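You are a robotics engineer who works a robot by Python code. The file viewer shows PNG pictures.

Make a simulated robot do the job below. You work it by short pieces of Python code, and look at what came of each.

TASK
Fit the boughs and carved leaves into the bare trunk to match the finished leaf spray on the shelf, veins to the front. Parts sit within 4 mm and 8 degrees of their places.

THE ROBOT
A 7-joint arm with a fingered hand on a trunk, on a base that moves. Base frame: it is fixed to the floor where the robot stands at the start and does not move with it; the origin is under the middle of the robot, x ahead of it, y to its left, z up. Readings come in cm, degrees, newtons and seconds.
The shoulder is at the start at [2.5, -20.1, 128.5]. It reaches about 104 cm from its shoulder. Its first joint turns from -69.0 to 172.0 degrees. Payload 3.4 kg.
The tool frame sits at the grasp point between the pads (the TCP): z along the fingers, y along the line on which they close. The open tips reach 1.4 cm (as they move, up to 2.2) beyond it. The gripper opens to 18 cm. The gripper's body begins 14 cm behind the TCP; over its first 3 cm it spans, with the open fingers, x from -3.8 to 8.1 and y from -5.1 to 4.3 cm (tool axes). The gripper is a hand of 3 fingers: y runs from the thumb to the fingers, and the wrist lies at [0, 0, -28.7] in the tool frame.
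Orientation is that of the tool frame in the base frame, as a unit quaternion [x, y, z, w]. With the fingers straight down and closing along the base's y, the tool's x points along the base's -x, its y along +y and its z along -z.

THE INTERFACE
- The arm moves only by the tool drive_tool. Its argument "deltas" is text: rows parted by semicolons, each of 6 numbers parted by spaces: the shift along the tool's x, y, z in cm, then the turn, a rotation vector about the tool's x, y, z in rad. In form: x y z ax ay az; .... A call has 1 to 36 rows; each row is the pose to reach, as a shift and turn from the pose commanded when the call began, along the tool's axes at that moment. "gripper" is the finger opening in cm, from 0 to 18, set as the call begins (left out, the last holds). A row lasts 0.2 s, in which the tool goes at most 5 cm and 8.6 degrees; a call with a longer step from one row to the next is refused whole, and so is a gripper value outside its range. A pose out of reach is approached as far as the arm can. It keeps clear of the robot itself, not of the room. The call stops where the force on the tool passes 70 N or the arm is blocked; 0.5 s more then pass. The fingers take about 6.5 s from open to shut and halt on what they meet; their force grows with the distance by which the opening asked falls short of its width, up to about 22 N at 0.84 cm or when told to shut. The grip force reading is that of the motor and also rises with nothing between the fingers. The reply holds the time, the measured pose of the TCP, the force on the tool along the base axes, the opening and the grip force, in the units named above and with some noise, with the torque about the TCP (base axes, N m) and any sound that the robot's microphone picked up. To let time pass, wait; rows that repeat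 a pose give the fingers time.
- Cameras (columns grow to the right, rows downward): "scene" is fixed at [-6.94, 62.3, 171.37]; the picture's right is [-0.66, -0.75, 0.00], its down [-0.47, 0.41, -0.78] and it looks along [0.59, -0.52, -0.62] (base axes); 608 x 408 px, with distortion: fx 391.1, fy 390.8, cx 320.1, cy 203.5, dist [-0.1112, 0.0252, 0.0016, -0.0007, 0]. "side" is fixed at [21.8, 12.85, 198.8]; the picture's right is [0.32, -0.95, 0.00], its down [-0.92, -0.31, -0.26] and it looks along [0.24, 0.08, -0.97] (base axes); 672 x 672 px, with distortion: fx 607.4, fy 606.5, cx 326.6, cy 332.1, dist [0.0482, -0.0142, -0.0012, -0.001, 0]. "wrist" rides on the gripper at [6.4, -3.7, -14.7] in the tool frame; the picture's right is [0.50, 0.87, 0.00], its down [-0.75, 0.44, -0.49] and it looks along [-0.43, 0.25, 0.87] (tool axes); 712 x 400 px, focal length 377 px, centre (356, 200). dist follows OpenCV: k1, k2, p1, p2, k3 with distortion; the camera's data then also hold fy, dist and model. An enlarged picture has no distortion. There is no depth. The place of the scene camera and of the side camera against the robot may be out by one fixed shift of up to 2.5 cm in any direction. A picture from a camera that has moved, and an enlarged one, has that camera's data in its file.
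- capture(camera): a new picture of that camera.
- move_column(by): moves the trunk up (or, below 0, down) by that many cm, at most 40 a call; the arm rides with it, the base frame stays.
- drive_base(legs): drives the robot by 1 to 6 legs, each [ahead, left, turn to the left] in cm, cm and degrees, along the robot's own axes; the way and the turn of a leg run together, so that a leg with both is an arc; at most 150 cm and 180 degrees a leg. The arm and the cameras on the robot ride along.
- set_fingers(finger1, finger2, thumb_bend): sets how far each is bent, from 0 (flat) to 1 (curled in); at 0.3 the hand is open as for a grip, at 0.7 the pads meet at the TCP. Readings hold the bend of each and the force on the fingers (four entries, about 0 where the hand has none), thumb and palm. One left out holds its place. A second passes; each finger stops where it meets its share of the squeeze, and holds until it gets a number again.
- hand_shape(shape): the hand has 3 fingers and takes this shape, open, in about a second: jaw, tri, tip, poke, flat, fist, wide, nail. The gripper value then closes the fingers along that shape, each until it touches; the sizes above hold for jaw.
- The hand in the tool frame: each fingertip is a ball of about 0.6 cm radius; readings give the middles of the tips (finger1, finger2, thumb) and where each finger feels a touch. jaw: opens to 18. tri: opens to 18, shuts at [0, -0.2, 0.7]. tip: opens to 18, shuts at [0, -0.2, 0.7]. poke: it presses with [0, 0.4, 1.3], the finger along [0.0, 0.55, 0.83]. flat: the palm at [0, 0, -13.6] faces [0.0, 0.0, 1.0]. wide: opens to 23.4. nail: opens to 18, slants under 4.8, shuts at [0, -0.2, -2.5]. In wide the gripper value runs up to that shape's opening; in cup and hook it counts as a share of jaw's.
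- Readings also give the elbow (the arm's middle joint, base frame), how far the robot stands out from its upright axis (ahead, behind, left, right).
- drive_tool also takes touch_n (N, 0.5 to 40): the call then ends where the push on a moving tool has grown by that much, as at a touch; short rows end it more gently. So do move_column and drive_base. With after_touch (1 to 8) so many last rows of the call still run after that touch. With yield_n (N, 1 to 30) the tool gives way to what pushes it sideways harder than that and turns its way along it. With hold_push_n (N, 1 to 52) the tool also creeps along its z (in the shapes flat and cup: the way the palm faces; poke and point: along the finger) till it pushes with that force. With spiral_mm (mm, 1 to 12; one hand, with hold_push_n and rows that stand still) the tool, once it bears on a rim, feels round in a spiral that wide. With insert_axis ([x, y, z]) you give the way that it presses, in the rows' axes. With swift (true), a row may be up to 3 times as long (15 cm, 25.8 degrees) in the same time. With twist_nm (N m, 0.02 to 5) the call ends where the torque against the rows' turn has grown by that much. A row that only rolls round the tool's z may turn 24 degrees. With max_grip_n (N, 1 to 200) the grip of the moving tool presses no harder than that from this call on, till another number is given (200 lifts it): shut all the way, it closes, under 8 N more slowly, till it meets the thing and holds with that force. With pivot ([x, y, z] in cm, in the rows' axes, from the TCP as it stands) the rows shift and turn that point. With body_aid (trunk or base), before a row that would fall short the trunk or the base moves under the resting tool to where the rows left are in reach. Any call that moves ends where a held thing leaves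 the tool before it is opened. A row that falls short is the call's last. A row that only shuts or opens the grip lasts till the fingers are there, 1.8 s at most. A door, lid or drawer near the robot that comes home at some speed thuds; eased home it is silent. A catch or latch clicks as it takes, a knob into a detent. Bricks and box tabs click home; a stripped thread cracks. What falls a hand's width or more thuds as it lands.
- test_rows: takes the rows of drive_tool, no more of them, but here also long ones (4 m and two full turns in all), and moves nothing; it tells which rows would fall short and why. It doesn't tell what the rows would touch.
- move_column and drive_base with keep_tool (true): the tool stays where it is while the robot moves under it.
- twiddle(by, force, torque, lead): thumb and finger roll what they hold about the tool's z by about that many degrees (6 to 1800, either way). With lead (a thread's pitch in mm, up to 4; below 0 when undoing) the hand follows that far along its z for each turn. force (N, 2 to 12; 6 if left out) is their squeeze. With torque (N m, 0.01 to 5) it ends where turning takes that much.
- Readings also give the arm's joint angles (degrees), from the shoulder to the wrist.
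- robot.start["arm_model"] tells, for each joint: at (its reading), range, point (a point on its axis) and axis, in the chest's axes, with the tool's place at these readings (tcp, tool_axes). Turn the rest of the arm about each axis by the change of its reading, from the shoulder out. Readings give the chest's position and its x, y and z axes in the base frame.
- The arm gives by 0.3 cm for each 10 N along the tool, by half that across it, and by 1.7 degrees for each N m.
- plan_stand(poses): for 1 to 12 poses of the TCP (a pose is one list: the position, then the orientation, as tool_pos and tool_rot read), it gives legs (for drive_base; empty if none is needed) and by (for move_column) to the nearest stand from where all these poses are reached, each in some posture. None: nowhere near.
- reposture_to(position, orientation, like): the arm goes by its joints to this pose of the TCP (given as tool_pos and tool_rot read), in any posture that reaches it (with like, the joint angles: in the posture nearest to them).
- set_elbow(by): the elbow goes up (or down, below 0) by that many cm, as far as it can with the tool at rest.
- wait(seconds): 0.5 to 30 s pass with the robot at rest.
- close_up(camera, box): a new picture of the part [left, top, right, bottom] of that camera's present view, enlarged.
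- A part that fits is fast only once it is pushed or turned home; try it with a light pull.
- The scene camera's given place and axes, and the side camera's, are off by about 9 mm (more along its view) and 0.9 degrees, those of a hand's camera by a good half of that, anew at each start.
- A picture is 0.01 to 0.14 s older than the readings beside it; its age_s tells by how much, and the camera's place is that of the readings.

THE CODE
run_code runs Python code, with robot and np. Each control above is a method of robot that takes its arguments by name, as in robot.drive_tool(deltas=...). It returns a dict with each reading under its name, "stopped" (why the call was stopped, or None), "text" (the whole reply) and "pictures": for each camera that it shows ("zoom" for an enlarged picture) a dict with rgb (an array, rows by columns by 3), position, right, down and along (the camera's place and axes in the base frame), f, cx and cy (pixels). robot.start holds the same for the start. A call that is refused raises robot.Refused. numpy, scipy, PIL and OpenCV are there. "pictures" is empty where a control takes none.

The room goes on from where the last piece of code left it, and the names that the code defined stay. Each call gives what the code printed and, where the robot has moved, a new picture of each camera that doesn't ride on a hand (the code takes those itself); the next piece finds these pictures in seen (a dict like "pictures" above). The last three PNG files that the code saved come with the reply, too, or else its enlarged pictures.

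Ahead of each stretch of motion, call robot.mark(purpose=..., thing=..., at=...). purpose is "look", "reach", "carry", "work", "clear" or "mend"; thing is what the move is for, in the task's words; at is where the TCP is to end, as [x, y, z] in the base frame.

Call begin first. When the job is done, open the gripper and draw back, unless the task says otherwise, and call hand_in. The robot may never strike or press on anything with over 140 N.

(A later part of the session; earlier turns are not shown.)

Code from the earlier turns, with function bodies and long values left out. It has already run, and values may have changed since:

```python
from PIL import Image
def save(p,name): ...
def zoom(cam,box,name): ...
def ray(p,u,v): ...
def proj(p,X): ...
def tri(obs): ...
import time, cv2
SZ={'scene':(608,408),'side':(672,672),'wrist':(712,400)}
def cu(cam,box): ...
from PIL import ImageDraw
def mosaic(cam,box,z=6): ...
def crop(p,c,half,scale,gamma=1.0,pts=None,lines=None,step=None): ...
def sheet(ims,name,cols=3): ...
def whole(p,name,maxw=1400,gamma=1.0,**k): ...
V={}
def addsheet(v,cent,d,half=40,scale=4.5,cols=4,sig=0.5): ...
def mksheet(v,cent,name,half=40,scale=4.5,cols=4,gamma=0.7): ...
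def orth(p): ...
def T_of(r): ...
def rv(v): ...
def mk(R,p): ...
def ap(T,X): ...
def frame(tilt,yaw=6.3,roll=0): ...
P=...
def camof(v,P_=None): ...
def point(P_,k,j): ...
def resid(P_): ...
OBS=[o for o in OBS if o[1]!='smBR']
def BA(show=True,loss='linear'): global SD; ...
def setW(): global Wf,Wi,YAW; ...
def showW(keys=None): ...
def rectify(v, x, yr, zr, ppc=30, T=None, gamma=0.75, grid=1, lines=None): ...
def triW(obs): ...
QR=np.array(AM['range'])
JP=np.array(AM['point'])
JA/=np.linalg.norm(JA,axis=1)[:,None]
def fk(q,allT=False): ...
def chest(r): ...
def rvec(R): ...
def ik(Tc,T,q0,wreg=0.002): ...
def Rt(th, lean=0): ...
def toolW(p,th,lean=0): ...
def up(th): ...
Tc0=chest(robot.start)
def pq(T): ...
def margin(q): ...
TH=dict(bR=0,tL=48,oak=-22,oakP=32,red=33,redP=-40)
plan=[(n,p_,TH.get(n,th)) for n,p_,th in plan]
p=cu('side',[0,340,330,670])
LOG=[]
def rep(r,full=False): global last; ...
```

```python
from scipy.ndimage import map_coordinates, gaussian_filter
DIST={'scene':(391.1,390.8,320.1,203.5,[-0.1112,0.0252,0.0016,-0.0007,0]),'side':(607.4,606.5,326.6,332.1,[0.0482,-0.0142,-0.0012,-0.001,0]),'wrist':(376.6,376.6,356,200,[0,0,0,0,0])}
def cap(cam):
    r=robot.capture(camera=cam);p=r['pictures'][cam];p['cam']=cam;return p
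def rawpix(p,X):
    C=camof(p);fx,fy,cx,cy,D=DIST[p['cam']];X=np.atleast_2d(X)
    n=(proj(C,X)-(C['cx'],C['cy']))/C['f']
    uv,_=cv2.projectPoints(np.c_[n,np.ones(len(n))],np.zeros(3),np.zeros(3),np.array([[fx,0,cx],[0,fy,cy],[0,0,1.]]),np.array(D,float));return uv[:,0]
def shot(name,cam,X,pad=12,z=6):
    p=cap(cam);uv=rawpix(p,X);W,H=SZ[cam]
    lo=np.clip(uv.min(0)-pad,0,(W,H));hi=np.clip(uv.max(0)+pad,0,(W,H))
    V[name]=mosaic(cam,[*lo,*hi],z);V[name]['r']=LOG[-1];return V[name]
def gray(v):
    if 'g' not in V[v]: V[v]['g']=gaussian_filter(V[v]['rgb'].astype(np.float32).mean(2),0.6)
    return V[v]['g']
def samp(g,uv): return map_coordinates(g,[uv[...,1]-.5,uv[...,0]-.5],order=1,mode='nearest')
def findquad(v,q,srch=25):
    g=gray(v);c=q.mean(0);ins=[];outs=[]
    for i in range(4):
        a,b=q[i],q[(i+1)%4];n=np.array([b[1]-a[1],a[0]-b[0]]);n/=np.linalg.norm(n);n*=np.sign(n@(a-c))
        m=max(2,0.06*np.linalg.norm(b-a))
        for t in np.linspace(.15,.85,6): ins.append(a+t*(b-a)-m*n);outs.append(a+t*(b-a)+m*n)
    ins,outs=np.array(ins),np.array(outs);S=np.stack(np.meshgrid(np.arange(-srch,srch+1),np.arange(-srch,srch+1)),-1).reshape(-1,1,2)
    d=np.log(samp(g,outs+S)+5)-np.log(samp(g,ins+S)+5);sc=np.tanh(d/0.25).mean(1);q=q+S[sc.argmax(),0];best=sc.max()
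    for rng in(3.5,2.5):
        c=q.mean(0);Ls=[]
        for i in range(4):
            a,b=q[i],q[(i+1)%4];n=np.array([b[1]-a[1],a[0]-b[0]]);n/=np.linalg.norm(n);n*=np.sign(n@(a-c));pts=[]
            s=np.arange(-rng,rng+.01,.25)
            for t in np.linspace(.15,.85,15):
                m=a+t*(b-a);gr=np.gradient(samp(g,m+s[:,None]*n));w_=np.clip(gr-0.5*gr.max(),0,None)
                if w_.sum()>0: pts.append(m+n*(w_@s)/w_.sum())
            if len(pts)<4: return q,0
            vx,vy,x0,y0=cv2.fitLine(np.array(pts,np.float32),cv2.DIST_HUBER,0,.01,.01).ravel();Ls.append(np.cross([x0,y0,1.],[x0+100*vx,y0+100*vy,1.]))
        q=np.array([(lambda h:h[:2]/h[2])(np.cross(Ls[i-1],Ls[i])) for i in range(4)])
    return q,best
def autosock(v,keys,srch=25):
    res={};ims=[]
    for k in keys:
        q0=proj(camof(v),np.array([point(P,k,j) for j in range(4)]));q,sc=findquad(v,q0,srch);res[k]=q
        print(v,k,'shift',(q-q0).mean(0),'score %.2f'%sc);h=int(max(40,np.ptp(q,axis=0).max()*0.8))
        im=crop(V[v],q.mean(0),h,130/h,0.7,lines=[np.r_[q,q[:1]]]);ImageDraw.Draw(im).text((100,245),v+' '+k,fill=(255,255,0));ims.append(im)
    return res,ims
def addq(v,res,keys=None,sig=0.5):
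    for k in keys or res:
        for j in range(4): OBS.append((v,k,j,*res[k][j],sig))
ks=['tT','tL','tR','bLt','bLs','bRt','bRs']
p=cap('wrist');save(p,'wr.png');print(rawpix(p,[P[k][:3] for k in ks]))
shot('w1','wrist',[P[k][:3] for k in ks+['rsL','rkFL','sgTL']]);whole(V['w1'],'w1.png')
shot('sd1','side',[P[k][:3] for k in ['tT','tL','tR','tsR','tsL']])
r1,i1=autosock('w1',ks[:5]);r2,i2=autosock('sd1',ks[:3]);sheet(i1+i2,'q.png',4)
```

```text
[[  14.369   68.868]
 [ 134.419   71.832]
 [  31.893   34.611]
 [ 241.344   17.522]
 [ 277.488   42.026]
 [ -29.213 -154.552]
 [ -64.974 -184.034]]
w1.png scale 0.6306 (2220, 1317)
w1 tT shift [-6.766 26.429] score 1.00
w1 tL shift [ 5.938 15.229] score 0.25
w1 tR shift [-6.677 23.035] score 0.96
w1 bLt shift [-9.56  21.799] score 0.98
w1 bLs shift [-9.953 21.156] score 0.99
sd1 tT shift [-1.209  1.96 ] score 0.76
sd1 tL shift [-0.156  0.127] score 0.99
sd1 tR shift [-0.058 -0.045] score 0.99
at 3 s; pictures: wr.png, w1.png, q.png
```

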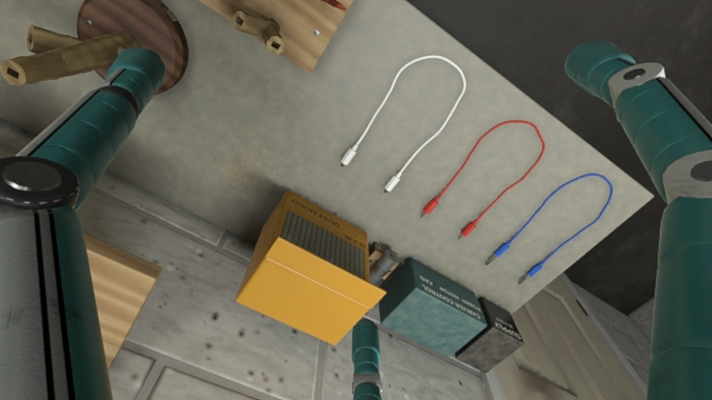

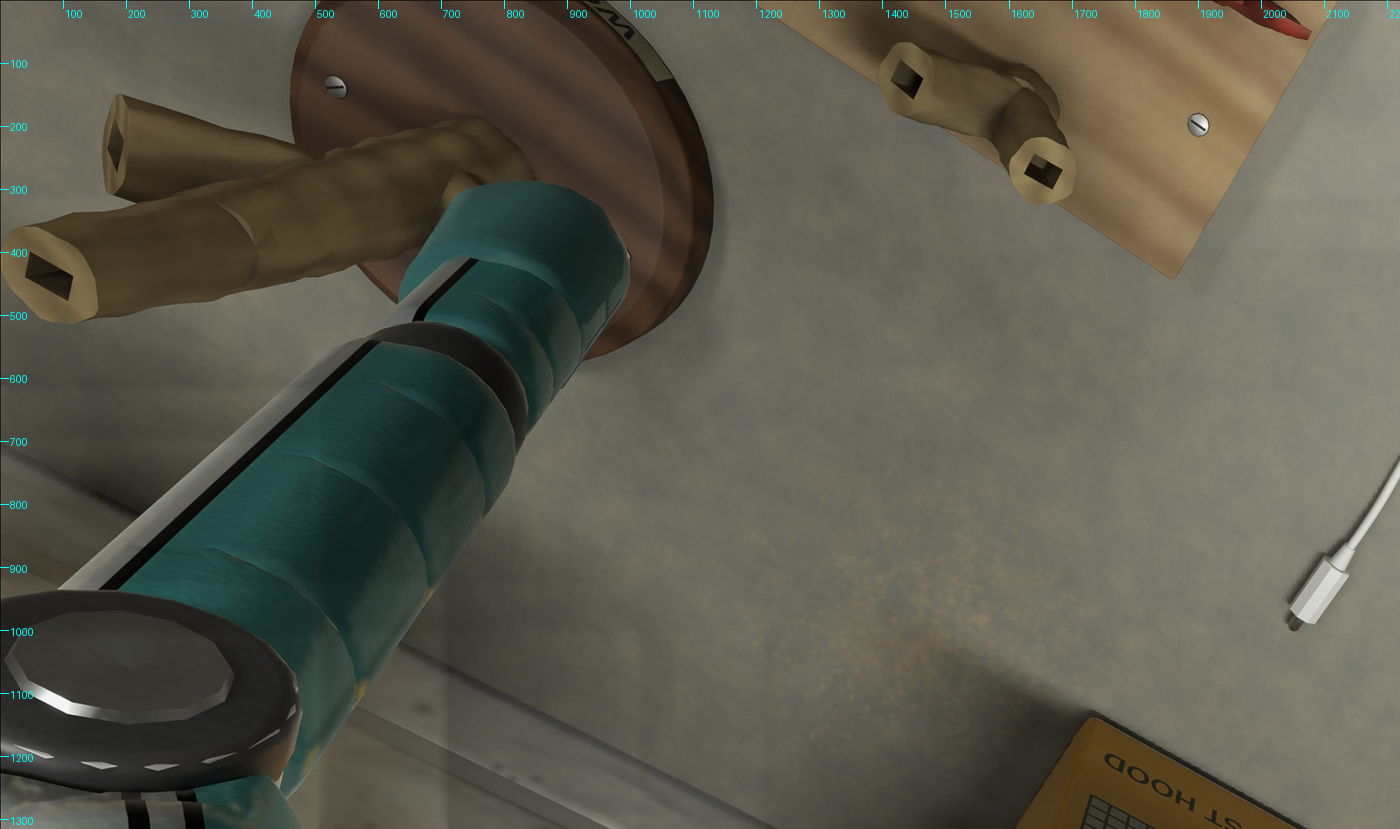

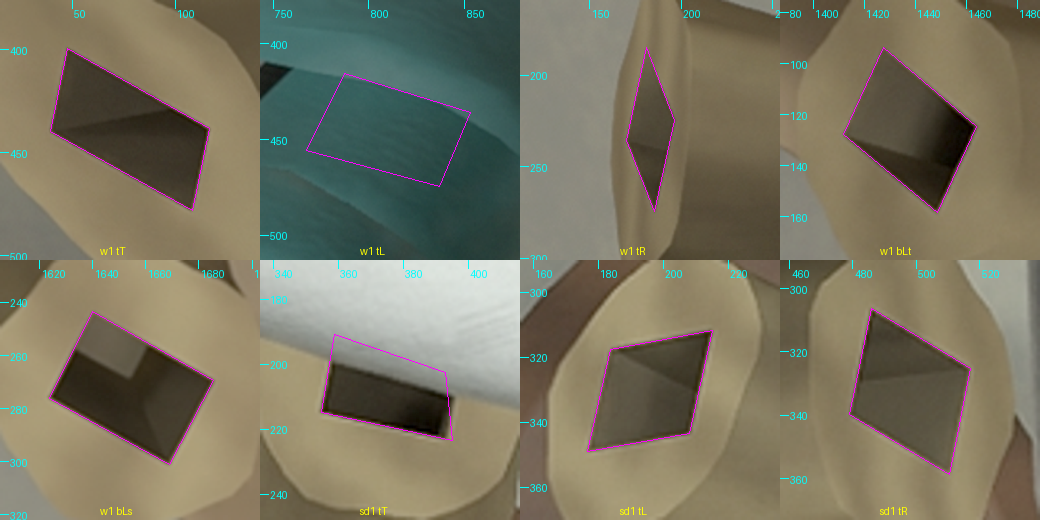

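```python
addq('w1',r1,['tT','tR','bLt','bLs']);addq('sd1',r2,['tL','tR'])
def rows_txt(T_from,Ts):
    Ti=np.linalg.inv(T_from);out=[]
    for T in Ts:
        D=Ti@T;out.append(' '.join('%.4f'%x for x in np.r_[D[:3,3],rvec(D[:3,:3])]))
    return '; '.join(out)
def cur(): return T_of(last)
Ta=cur();Tb=toolW([-12.9,15.4,103.5],0)
tot=(np.arctan2(Tb[1,1],Tb[0,1])-np.arctan2(Ta[1,1],Ta[0,1]))%(2*np.pi);print(np.degrees(tot))
N=32;Rres=rvec((rv([0,0,tot])@Ta[:3,:3]).T@Tb[:3,:3])
path1=[mk(rv([0,0,tot*s])@Ta[:3,:3]@rv(Rres*s),Ta[:3,3]*(1-s)+Tb[:3,3]*s) for s in np.arange(1,N+1)/N]
print(robot.test_rows(deltas=rows_txt(Ta,path1))['text'])
```

```text
265.9522143385198
would fall short: row 22, 23, 24, 25, 26, 27, 28, 29, 30, 31, 32 (row 22: joint 3, 7 at its end (1 is at the shoulder); short by 0.6 cm and 139.0 degrees; another posture of the arm reaches the last pose; with body_aid the robot looks for a place from which the rows are in reach)
fingertips at the last pose, as now bent (base frame): [[44.4, 41.5, 103.0], [46.5, 25.1, 103.0], [31.2, 31.5, 103.0]]
at 3 s; pictures: scene, side
```

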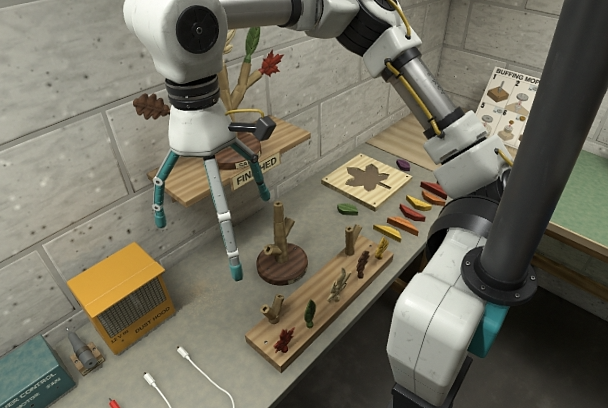

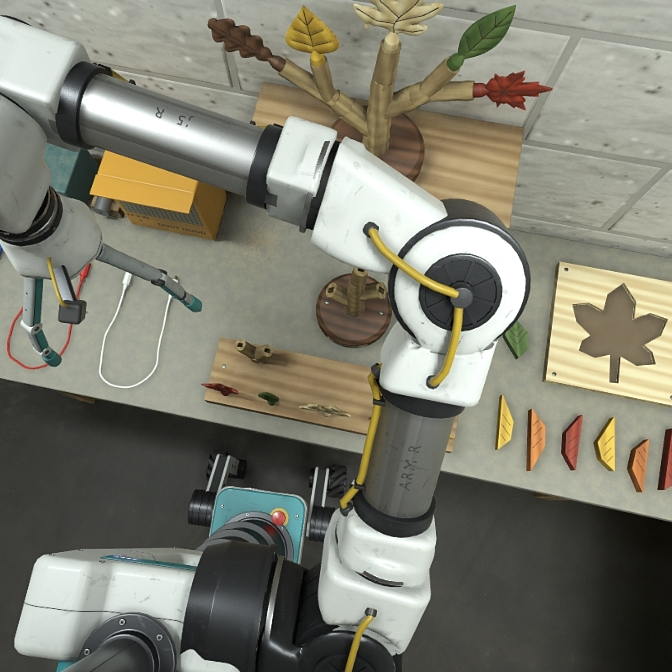

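```python
def drive(Ts,test=True,frm=None,**k):
    txt=rows_txt(cur() if frm is None else frm,Ts)
    if test:
        t=robot.test_rows(deltas=txt)['text']
        if 'would fall short: row' in t: print('TEST:',t);raise RuntimeError('short')
    return rep(robot.drive_tool(deltas=txt,**k))
robot.mark(purpose='reach',thing='short forked bough',at=[float(x) for x in Tb[:3,3]])
r=drive(path1[:16],gripper=5.0)
p=cap('wrist');save(p,'wr.png');print(rawpix(p,[P[k][:3] for k in ks]))
```

```text
t: 6.9 | tool_pos: [37.92, 38.16, 116.69] | tool_rot: [0.951, -0.309, -0.003, 0.003] | contact_force: [0.9, -0.3, -0.8] | ft_torque: [-0.02, -0.03, -0.02] | finger_gap: 4.84 | grip_force: 0.1 | finger forces: [0.0, 0.1, 0.1, 0.0, 0.0, 0.0] | fingertips: [[2.73, 1.55, 0.8], [-2.64, 1.7, 0.77], [0.02, -3.19, 0.84]] | joint angles: [106.0, 18.2, -80.9, 104.2, -72.3, 99.8, 45.9] | elbow: [47.03, 4.99, 138.88] | joints allow a turn about the tool's z of: [170.0, -220.0] | STOPPED: None
[[ 832.764 -389.893]
 [ 552.838 -204.757]
 [ 757.226 -295.084]
 [ 448.949   29.606]
 [ 395.21    43.524]
 [ 818.743  -56.759]
 [ 858.105  -71.234]]
at 7 s; pictures: scene, side, wr.png
```

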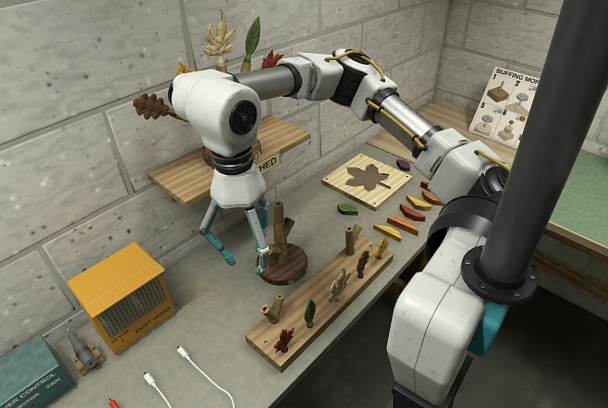

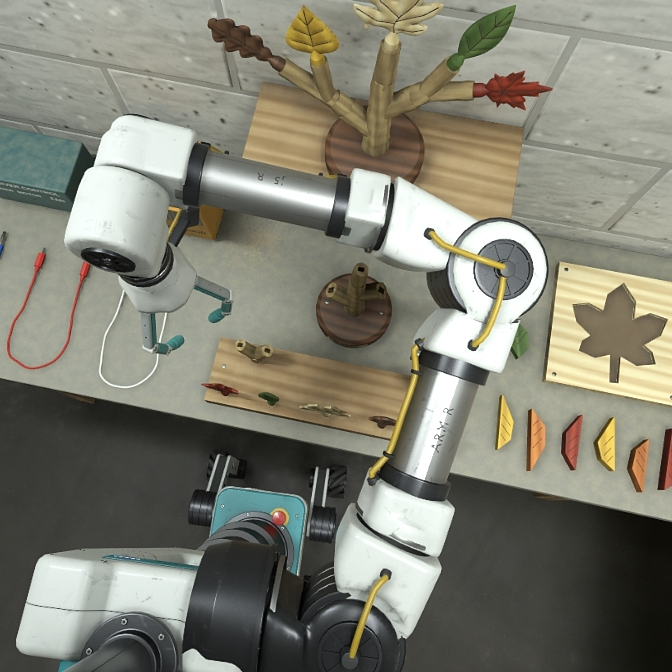

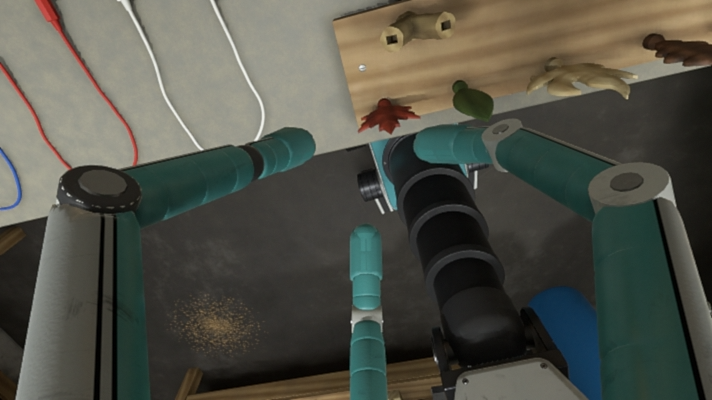

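```python
shot('w2','wrist',[P[k][:3] for k in ['bLt','bLs','rsL','rkFL','rkBL']],pad=20)
T=cur();hand=ap(T,[[x,y,z] for x in(-7,7) for y in(-7,7) for z in(-15,2)])
shot('sc2','scene',hand,pad=2);shot('sd2','side',np.r_[hand,[P[k][:3] for k in['tT','tR','tsR']]],pad=8)
r1,i1=autosock('w2',['bLt','bLs'],60);r2,i2=autosock('sd2',['tT']);
cent={k:proj(camof('w2'),P[k]) +(r1['bLs']-proj(camof('w2'),np.array([point(P,'bLs',j) for j in range(4)]))).mean(0) for k in['rsL','rkBL','rkFL']};C2=cent
C1=dict(tsR=np.array([335,87])/.6306,rsL=np.array([1198,125])/.6306,rkBL=np.array([1174,280])/.6306)
sheet([crop(V['w2'],c,40,4.5,.7) for c in C2.values()]+[crop(V['w1'],c,40,4.5,.7) for c in C1.values()]+i1+i2,'q.png',3)
tp=ap(T,last['fingertips'])
whole(V['sc2'],'a1.png',pts=proj(camof('sc2'),tp));whole(V['sd2'],'a2.png',pts=proj(camof('sd2'),tp))
```

```text
w2 bLt shift [-18.471 -23.658] score 0.99
w2 bLs shift [-20.122 -21.892] score 1.00
sd2 tT shift [-0.186  0.344] score 1.00
a1.png scale 1 (667, 848)
a2.png scale 0.7224 (1938, 1241)
at 7 s; pictures: q.png, a1.png, a2.png
```

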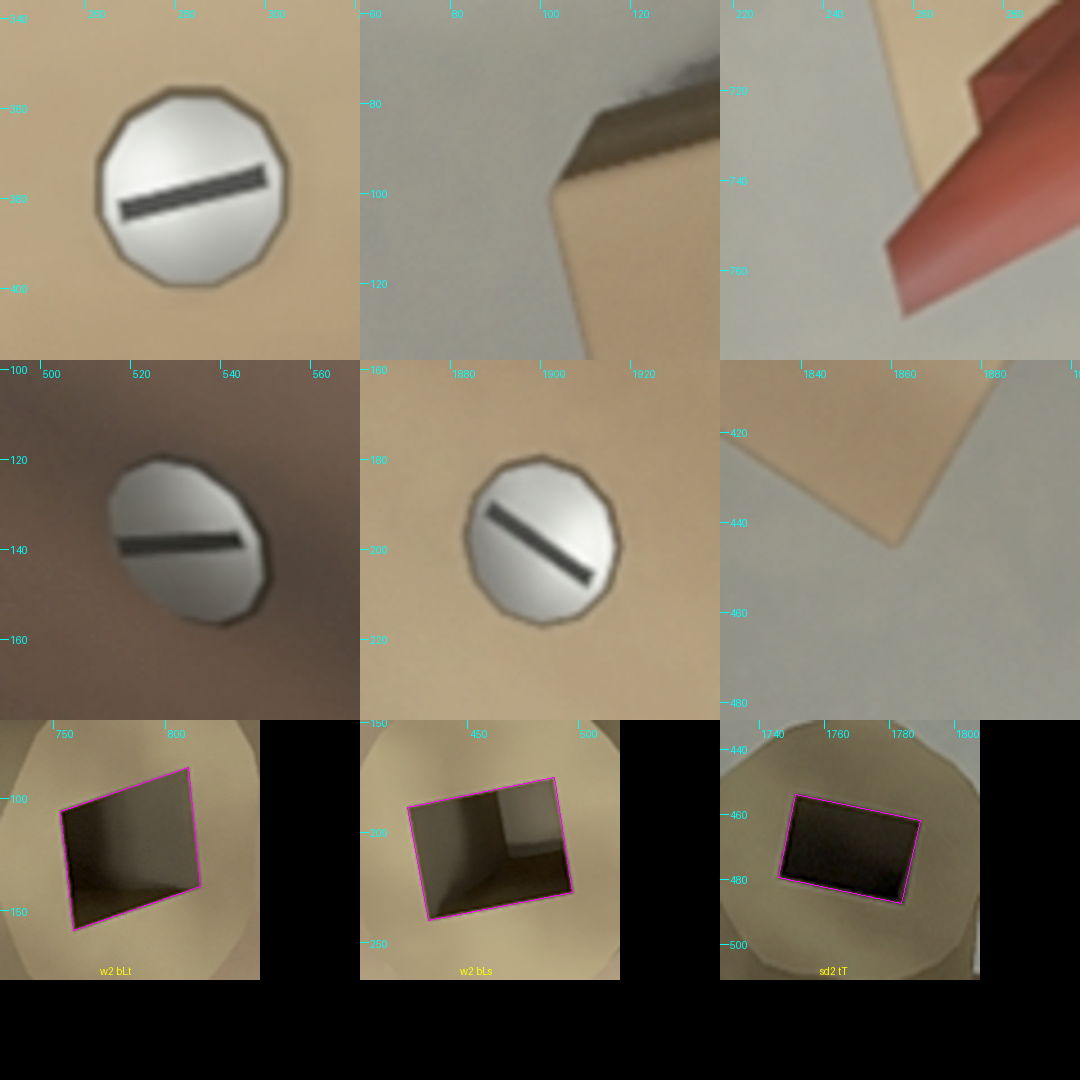

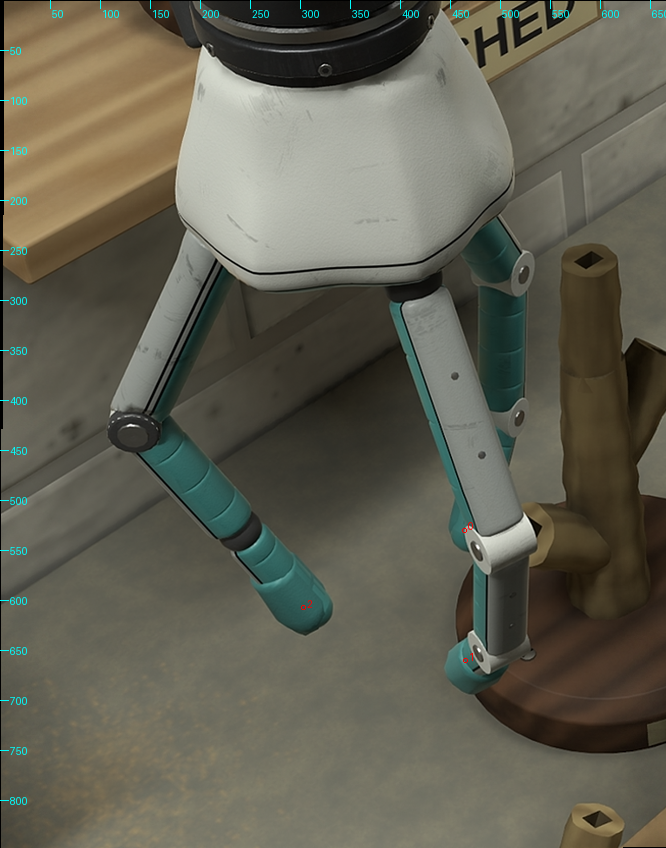

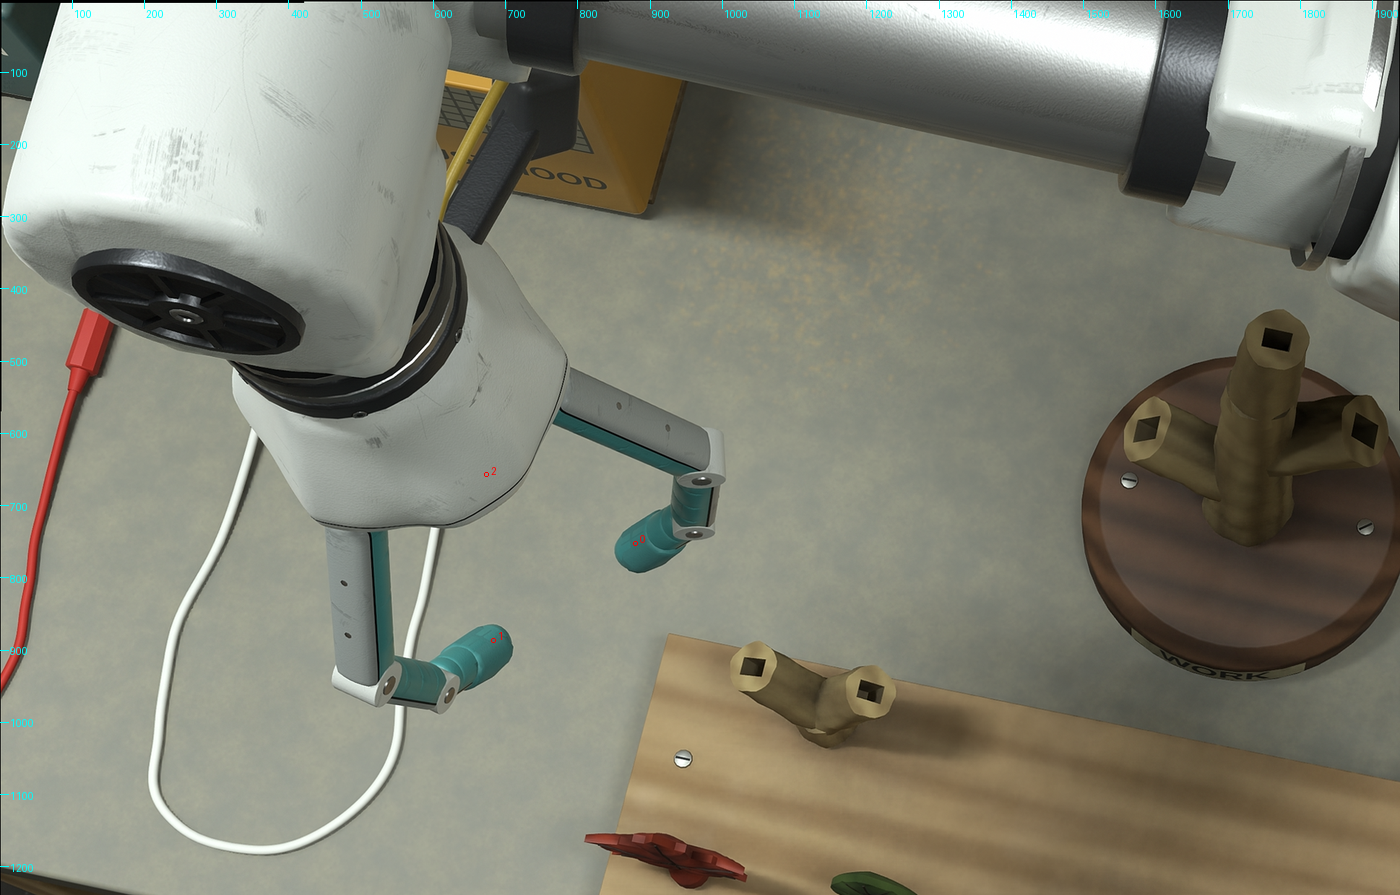

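```python
addq('w2',r1);addq('sd2',r2)
addsheet('w2',C2,dict(rsL=(194,194),rkBL=(548,190,1.5)),cols=3)
addsheet('w1',C1,dict(tsR=(180,184),rsL=(540,184),rkBL=(898,190,1)),cols=3)
BA(show=['c_scene','c_side','c_wrist','shift','v_w0','v_w1','v_w2','szS','szB']+ks)
setW();print(np.degrees(YAW),Wf[:3,3]);showW(ks+['rsL','rkFL'])
whole(V['sc2'],'a1.png',pts=proj(camof('sc2'),tp));whole(V['sd2'],'a2.png',pts=proj(camof('sd2'),tp))
```

```text
rms 0.4570922899107285 371 148 4
c_scene [-0.312 -0.148  0.977] [-0.826  0.999  0.418] [0.001] [0.353 0.387 0.513]
c_side [-0.07   0.488  0.206] [ 0.443 -0.277  0.196] [0.] [0.387 0.352 0.512]
c_wrist [-0.263 -0.313  0.328] [-0.187 -0.53   0.697] [0.] [0.039 0.048 0.079]
shift [-0.014 -0.48  -2.035] [0.399 0.373 0.493]
v_w0 [ 0.029 -0.017  0.012] [-0.021 -0.03  -0.013] [] [0.028 0.027 0.027]
v_w1 [-0.027 -0.001 -0.003] [0.014 0.024 0.042] [] [0.029 0.029 0.024]
v_w2 [-0.003 -0.009 -0.011] [-0.002  0.001 -0.064] [] [0.029 0.029 0.027]
szS [0.719 1.019] [0.003 0.004]
szB [0.998 1.386] [0.006 0.013]
tT [ 55.765  18.649 107.617] [0.051 0.042 0.092] Z [ 0.007 -0.046  0.999] Y [-0.112  0.993  0.047] [0.516 0.645 0.315]
tL [55.195 23.39  95.199] [0.056 0.043 0.113] Z [-0.08   0.737  0.671] Y [-0.082  0.666 -0.741] [0.525 0.679 0.378]
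tR [56.197 14.828 99.983] [0.06  0.047 0.104] Z [ 0.087 -0.713  0.696] Y [-0.072  0.692  0.718] [0.335 0.424 0.328]
bLt [41.346 30.317 95.072] [0.038 0.031 0.105] Z [ 0.055 -0.435  0.899] Y [-0.104  0.893  0.439] [0.528 0.72  0.243]
bLs [40.788 35.072 95.231] [0.037 0.032 0.106] Z [-0.042  0.372  0.927] Y [-0.105  0.921 -0.374] [0.617 0.854 0.246]
bRt [44.318  4.656 98.392] [0.055 0.051 0.102] Z [0.006 0.112 0.994] Y [-0.119  0.987 -0.11 ] [1.623 1.771 0.598]
bRs [44.85   0.131 96.387] [0.075 0.062 0.164] Z [ 0.079 -0.615  0.785] Y [-0.095  0.779  0.62 ] [0.767 1.158 0.541]
6.632649540011838 [55.704 18.975  0.   ]
tT [  0.023  -0.331 107.617] tiltLeft -2.7  back 0.1 roll -0.2
tL [ 0.004  4.444 95.199] tiltLeft 47.9  back 0.3 roll 0.2
tR [ 0.01  -4.176 99.983] tiltLeft -45.9  back 0.2 roll -0.5
bLt [-12.953  12.924  95.072] tiltLeft -26.0  back 0.2 roll -0.0
bLs [-12.957  17.711  95.231] tiltLeft 22.0  back 0.1 roll -0.1
bRt [-12.964 -12.908  98.392] tiltLeft 6.3  back 1.1 roll 0.2
bRs [-12.958 -17.464  96.387] tiltLeft -38.3  back 0.4 roll 0.3
rsL [-15.95   20.952  88.611] 
rkFL [-22.618  22.936  88.425] 
a1.png scale 1 (667, 848)
a2.png scale 0.7224 (1938, 1241)
at 7 s; pictures: a1.png, a2.png
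```

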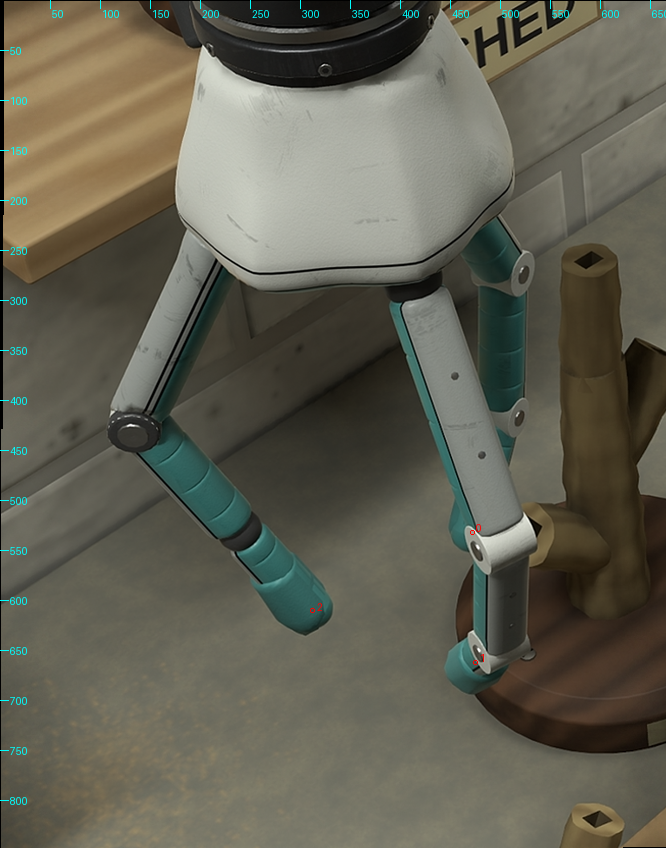

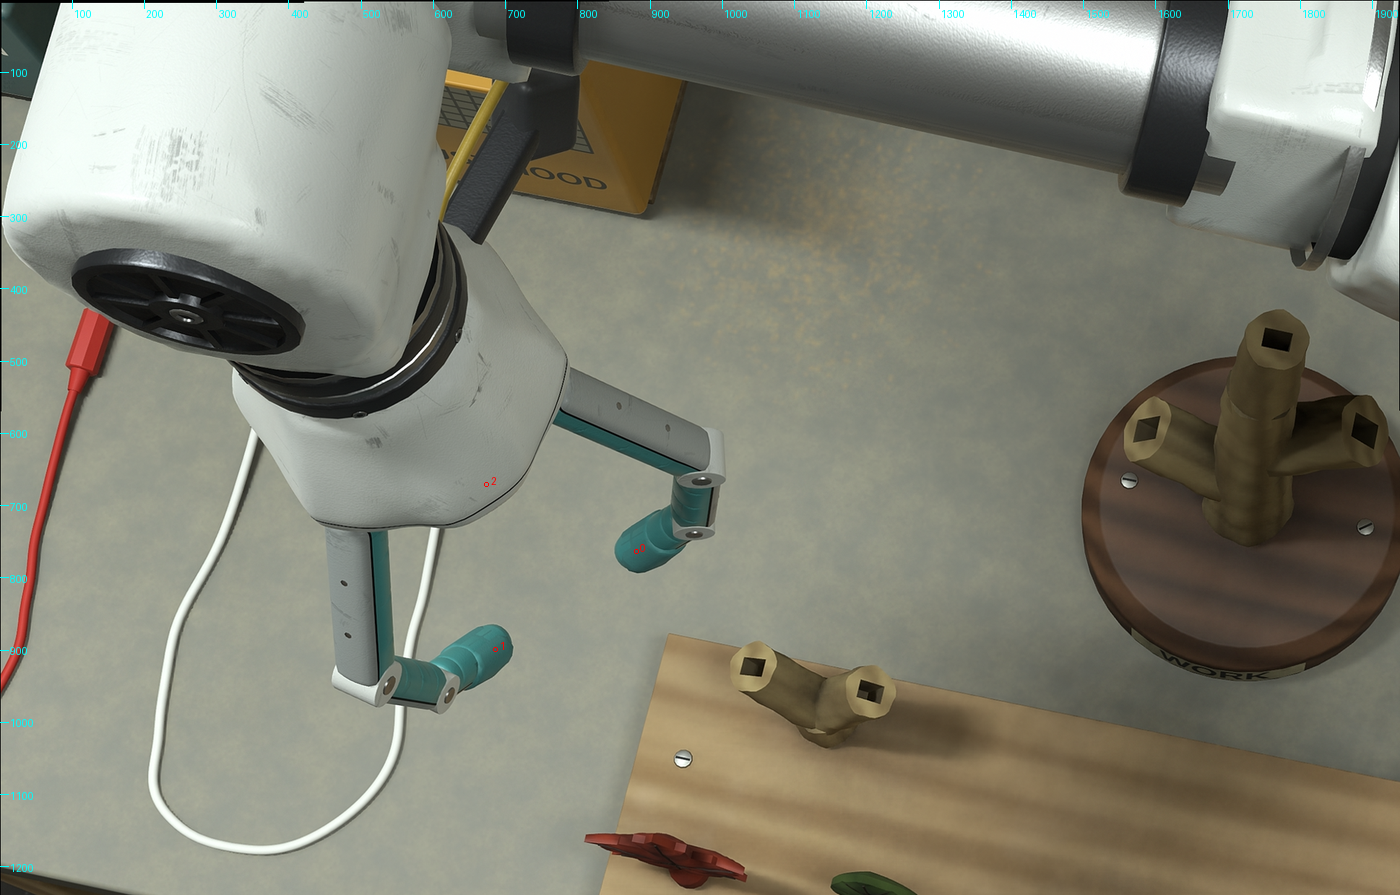

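```python
def onplane(v,u,w_,T,axis,val):
    o,d=ray(camof(v),u,w_);Ti=np.linalg.inv(T);o=ap(Ti,o);d=Ti[:3,:3]@d;return o+d*(val-o[axis])/d[axis]
for q in[(205,245),(137,425),(240,532),(280,578)]: print(onplane('sc2',*q,cur(),0,0))
def topview(v,z,c,half,ppc=80,T=None,gamma=.65,circ=None):
    # look down on the plane z: back is up, left is left
    T=Wf if T is None else T
    M=T@mk(np.array([[0,0,-1],[0,1,0],[1,0,0.]]).T,[0,0,z])
    L=[[(cy+r_*np.cos(a),cx+r_*np.sin(a)) for a in np.linspace(0,2*np.pi,60)] for cx,cy,r_ in circ or []]
    return rectify(v,0,(c[1]+half,c[1]-half),(c[0]-half,c[0]+half),ppc,M,gamma,0.5,L)
ZR=P['rkFL'][2]
ims=[topview(v,ZR,(-12.95,15.5),2.2,circ=[(-12.955,15.5,1.3)]) for v in('w0','w1','w2','sc0','sd0')]+[topview(v,ZR,(-12.95,-13.7),2.2,circ=[(-12.955,-13.7,1.3)]) for v in('w0','sc0')]
sheet(ims,'q.png',4)
sheet([crop(V['w2'],(620,160),(260,160),2,.65),crop(V['sc0'],(1000,1940),(110,110),3,.65),crop(V['w0'],(1570,1010),(160,140),2.3,.65),crop(V['w1'],(1550,190),(180,150),2.2,.65)],'a1.png',2)
```

```text
[ -0.     -3.956 -13.355]
[ 0.    -6.86  -7.208]
[ 0.    -4.766 -2.735]
[ 0.    -3.928 -0.697]
at 7 s; pictures: q.png
```

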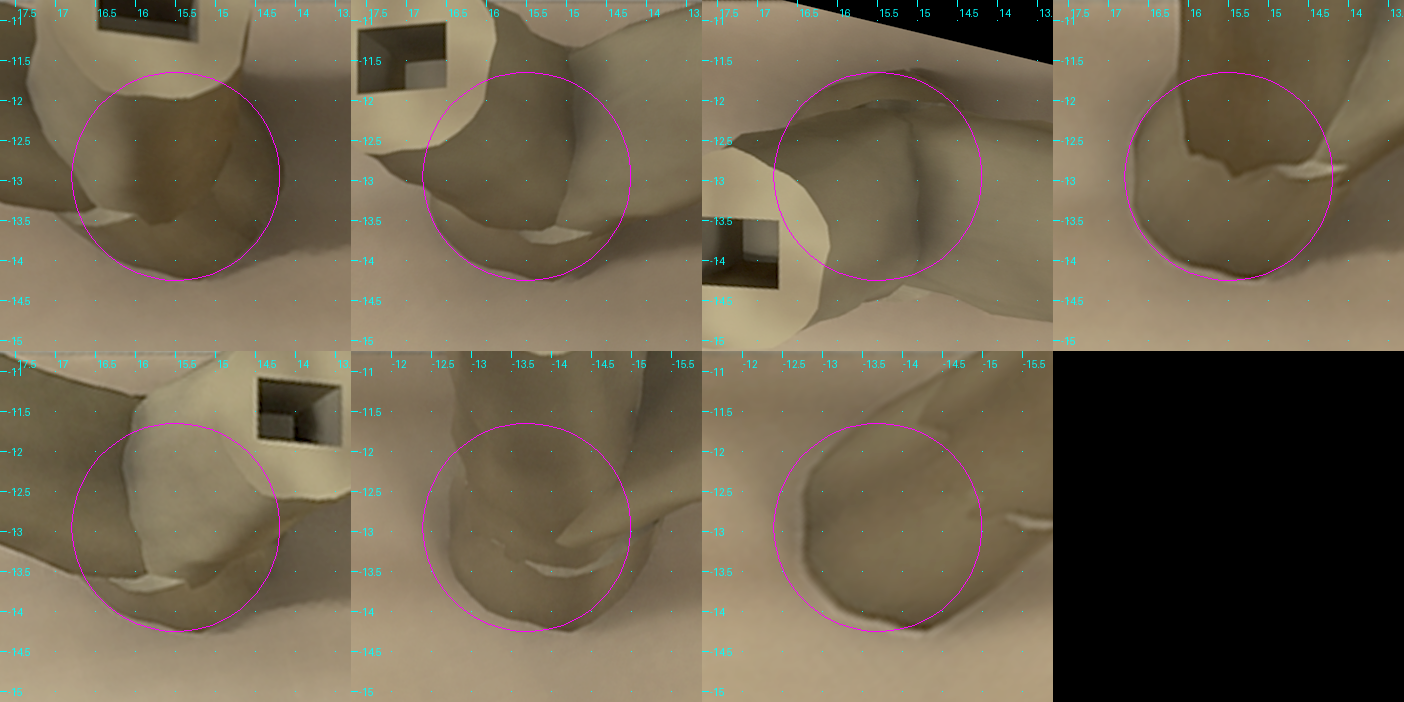

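```python
# cylinders of the arm, in the chest's axes at the model's readings: (joint index that carries it, end a, end b, radius)
a5,a6,a7,a4,a3=JA[4],JA[5],JA[6],JA[3],JA[2]
wp=JP[5];f5=JP[4]+a5*((wp-JP[4])@a5);e5=JP[4]+a5*((JP[3]-JP[4])@a5);e3=JP[2]+a3*((JP[3]-JP[2])@a3)
print(f5-wp,np.linalg.norm(f5-wp),np.linalg.norm(f5-e5),e5-JP[3],e3-JP[3])
CYL=[(4,f5-6*a5,f5+4.3*a5,4.9),(3,e5+4*a5,f5-6*a5,4.7),(5,wp-2.5*a6,wp+5*a6,4.6),(5,wp,wp+9*a7,4.6),(3,JP[3]-6*a4,JP[3]+7*a4,6),(2,JP[1],e3,5.2)]
def cylpts(a,b,r,n=16,m=None):
    d=b-a;L=np.linalg.norm(d);d=d/L;u=np.cross(d,[.3,.5,.8]);u/=np.linalg.norm(u);w_=np.cross(d,u);an=np.linspace(0,2*np.pi,n+1)
    return [a+d*s+r*(np.cos(an)[:,None]*u+np.sin(an)[:,None]*w_) for s in np.linspace(0,L,m or max(2,int(L/3)+1))]
def armrings(Tc,q):
    Ts=fk(q,True)[1];return [ap(Tc@Ts[j],ring) for j,a,b,r in CYL for ring in cylpts(a,b,r)]
def drawarm(p,r,scale=1.6):
    im=Image.fromarray(p['rgb']);im=im.resize((int(im.width*scale),int(im.height*scale)),Image.BICUBIC);d=ImageDraw.Draw(im)
    for ring in armrings(chest(r),r['joint angles']): d.line([tuple(x) for x in rawpix(p,ring)*scale],fill=(255,0,255))
    return im
sheet([drawarm(cap('side'),last,1.5),drawarm(cap('scene'),last,1.7)],'a1.png',2)
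```

```text
[ 6.544 -1.082  0.151] 6.634387188128752 35.51540053453575 [ 2.416 -0.621  2.023] [-0.481 -3.164 -0.331]
at 7 s; pictures: none, as the robot has not moved
```

View /workdir/runs/start0/a1.png

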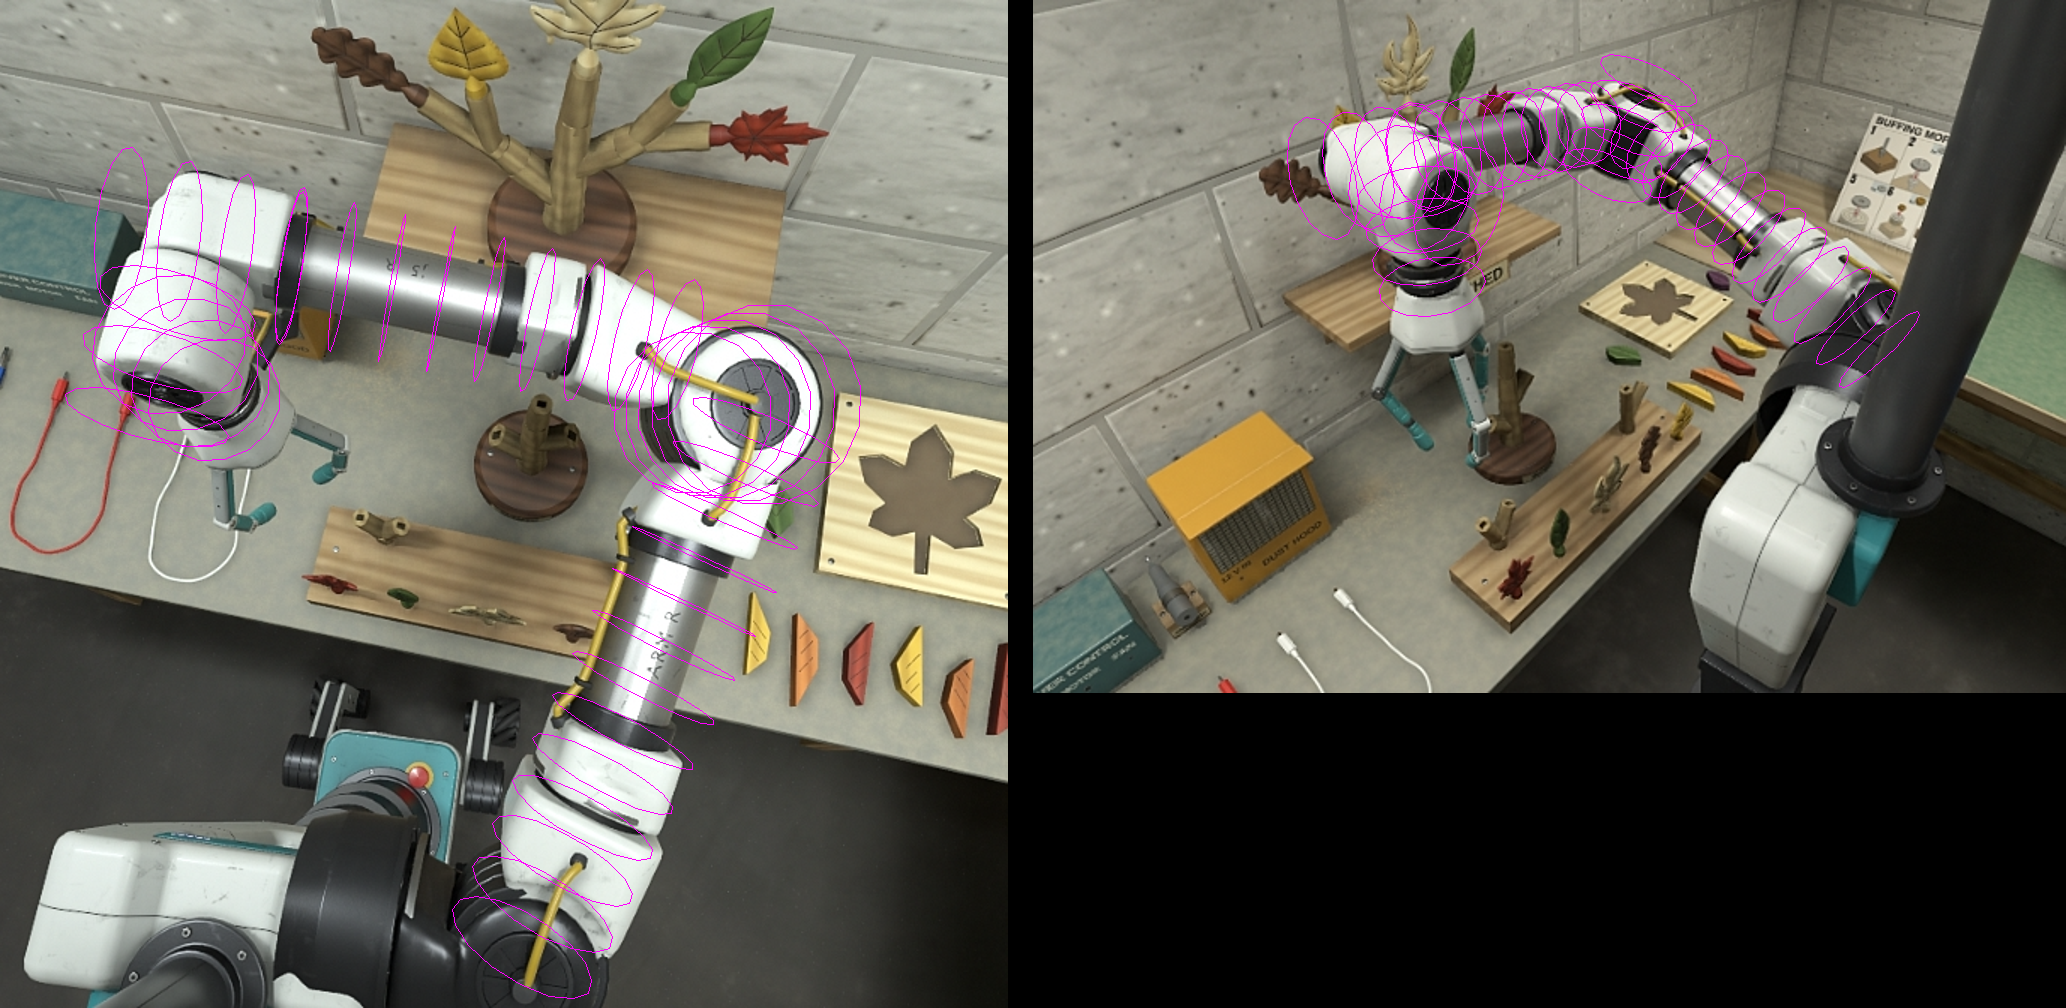

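```python
CYL=[(4,f5-6*a5,f5+3.3*a5,4.0),(3,e5+4*a5,f5-6*a5,4.0),(5,wp-2.5*a6,wp+4.6*a6,4.1),(5,wp,wp+9*a7,4.1),(3,JP[3]-6*a4,JP[3]+6*a4,5.2),(2,JP[1],e3,4.8)]
def handpts(R=3.2):
    pts=[cylpts(np.array([0,0,-20.]),np.array([0,0,-13.6]),4.6),cylpts(np.array([6.6,-3.8,-14.]),np.array([7.6,-4.4,-17.]),2.0)]
    for an in np.radians([30,150,270]):
        e=np.array([np.cos(an),np.sin(an),0]);J=[e*r_+[0,0,z] for r_,z in[(4,-13.4),(6.86+.25*(R-3.2),-7.2),(4.77+.68*(R-3.2),-2.7),(R-.2,1.3)]]
        pts+=[cylpts(J[i],J[i+1],.8,8,6) for i in range(3)]
    return np.concatenate([np.concatenate(p_) for p_ in pts])
BOX=dict(shelf=([6.85,-19.95,114.8],[23.3,19.95,116.9]),sign=([6.35,-8,113],[7,8,117.1]),sbase=([7.2,-5.7,117],[20.6,7.7,120]),sample=([12.3,-18,120],[15.5,22,151.5]),table=([-25.8,-60,80],[25,90,86.3]),rack=([-22.6,-22,86],[-10.8,23,88.43]),hood=([7,26,86],[22,44,101]))
def clear(Ts,R=3.2,q=None,verbose=True):
    q=np.array(last['joint angles']) if q is None else q;Tc=chest(last);H=handpts(R);best={};mm=99
    for i,T in enumerate(Ts):
        q,e=ik(Tc,T,q,0.01);mm=min(mm,margin(q).min())
        for nm,X in(('arm',ap(Wi,np.concatenate(armrings(Tc,q)))),('hand',ap(Wi@T,H))):
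            for k,(lo,hi) in BOX.items():
                d=np.linalg.norm(np.maximum(0,np.maximum(lo-X,X-hi)),axis=1).min()
                if d<best.get((nm,k),(99,))[0]:best[(nm,k)]=(round(float(d),1),i)
    if verbose: print({k:v for k,v in best.items() if v[0]<6},'q',np.round(q),'err %.2f'%e,'margin %.0f'%mm)
    return q
FOOT=dict(bL=np.array([-12.955,15.42,ZR]),bR=np.array([-12.955,-14.0,ZR]))
Ta=cur();Tb=toolW(FOOT['bL']+[0,0,11.5],0)
def lin(Ta,Tb,n=None,dmax=3.0,amax=7.5):
    w_=rvec(Ta[:3,:3].T@Tb[:3,:3]);d=Tb[:3,3]-Ta[:3,3]
    n=n or max(1,int(np.ceil(max(np.linalg.norm(d)/dmax,np.degrees(np.linalg.norm(w_))/amax))))
    return [mk(Ta[:3,:3]@rv(w_*s),Ta[:3,3]+d*s) for s in np.arange(1,n+1)/n]
pth=lin(Ta,Tb,amax=8.4);q=clear(pth,4.8)
for n,p_,th in plan:
    print(n,end=' ');clear(lin(Tb,toolW(p_,th),4)[-1:],3,q)
robot.mark(purpose='reach',thing='short forked bough',at=[float(x) for x in Tb[:3,3]])
r=drive(pth,gripper=8.0);print('err',cur()[:3,3]-Tb[:3,3],np.degrees(rvec(cur()[:3,:3]@Tb[:3,:3].T)))
p=cap('wrist');save(p,'wr.png');print(rawpix(p,[P[k][:3] for k in ks]))
```

```text
{} q [ 92.  29. -91. 113. -89.  89. -92.] err 0.00 margin 16
bR {('hand', 'rack'): (5.9, 0)} q [  90.   77.  -95.  124.  -94.   85. -129.] err 0.02 margin 20
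tL {('hand', 'shelf'): (3.7, 0), ('hand', 'hood'): (4.7, 0)} q [ 102.   -5. -117.   64.  -86.  115. -114.] err 0.04 margin 0
bL {('hand', 'table'): (4.1, 0), ('hand', 'rack'): (1.9, 0)} q [ 86.  29. -96. 112. -97.  84. -92.] err 0.00 margin 31
tR {('arm', 'shelf'): (4.6, 0), ('hand', 'shelf'): (2.3, 0), ('hand', 'sign'): (2.9, 0), ('hand', 'sbase'): (5.8, 0)} q [  71.   78.  -79.   93.  -49.   71. -172.] err 0.05 margin 0
oak {('hand', 'table'): (3.5, 0), ('hand', 'rack'): (1.4, 0)} q [  83.   94. -103.  130.  -85.   60. -145.] err 0.04 margin 14
oakP {('arm', 'sample'): (5.2, 0), ('hand', 'shelf'): (2.7, 0)} q [ 101.   -1. -102.   66.  -87.  113. -112.] err 0.03 margin 2
red {('hand', 'table'): (2.6, 0), ('hand', 'rack'): (0.5, 0)} q [  88.   -5. -107.   92.  -86.  106.  -77.] err 0.01 margin 9
redP {('hand', 'shelf'): (2.7, 0)} q [  47.   77.  -44.   85.  -60.   85. -172.] err 0.15 margin 0
yel {('hand', 'table'): (4.1, 0), ('hand', 'rack'): (1.9, 0)} q [  85.   92.  -98.  133. -100.   79. -134.] err 0.03 margin 11
yelP {('arm', 'sample'): (1.3, 0), ('hand', 'shelf'): (2.7, 0), ('hand', 'sign'): (2.4, 0), ('hand', 'sbase'): (3.0, 0)} q [ 103.   28.  -91.   89.  -84.  104. -114.] err 0.01 margin 11
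grn {('hand', 'table'): (4.6, 0), ('hand', 'rack'): (2.4, 0)} q [ 86.  35. -97. 127. -99.  85. -82.] err 0.01 margin 17
grnP {('hand', 'shelf'): (2.7, 0), ('hand', 'sign'): (3.1, 0), ('hand', 'sbase'): (3.9, 0)} q [  92.   71.  -78.   95.  -68.   90. -149.] err 0.02 margin 23
crm {('hand', 'table'): (4.1, 0), ('hand', 'rack'): (1.9, 0)} q [  86.   54.  -99.  134. -101.   83.  -95.] err 0.01 margin 10
crmP {('arm', 'sample'): (1.8, 0), ('hand', 'shelf'): (3.6, 0), ('hand', 'sign'): (3.1, 0), ('hand', 'sbase'): (3.3, 0)} q [ 102.   49.  -84.   96.  -79.  101. -126.] err 0.01 margin 14
t: 10.7 | tool_pos: [40.98, 32.72, 99.71] | tool_rot: [0.663, 0.749, -0.001, 0.0] | contact_force: [0.5, 0.2, -0.4] | ft_torque: [0.01, -0.01, -0.05] | finger_gap: 7.95 | grip_force: 0.0 | finger forces: [0.0, 0.0, 0.1, 0.0, 0.0, 0.0] | fingertips: [[4.09, 2.33, 0.91], [-4.03, 2.32, 0.72], [0.05, -4.6, 0.75]] | joint angles: [87.7, 28.5, -85.9, 113.2, -91.8, 93.6, -91.3] | elbow: [47.42, -1.92, 126.81] | joints allow a turn about the tool's z of: [260.0, -80.0] | STOPPED: None
err [-0.075 -0.076 -0.215] [-0.086  0.076  0.338]
[[432.71  604.88 ]
 [440.357 348.475]
 [383.92  471.74 ]
 [341.978 183.495]
 [386.493 112.215]
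 [184.186 456.701]
 [178.02  455.888]]
at 11 s; pictures: scene, side, wr.png
```

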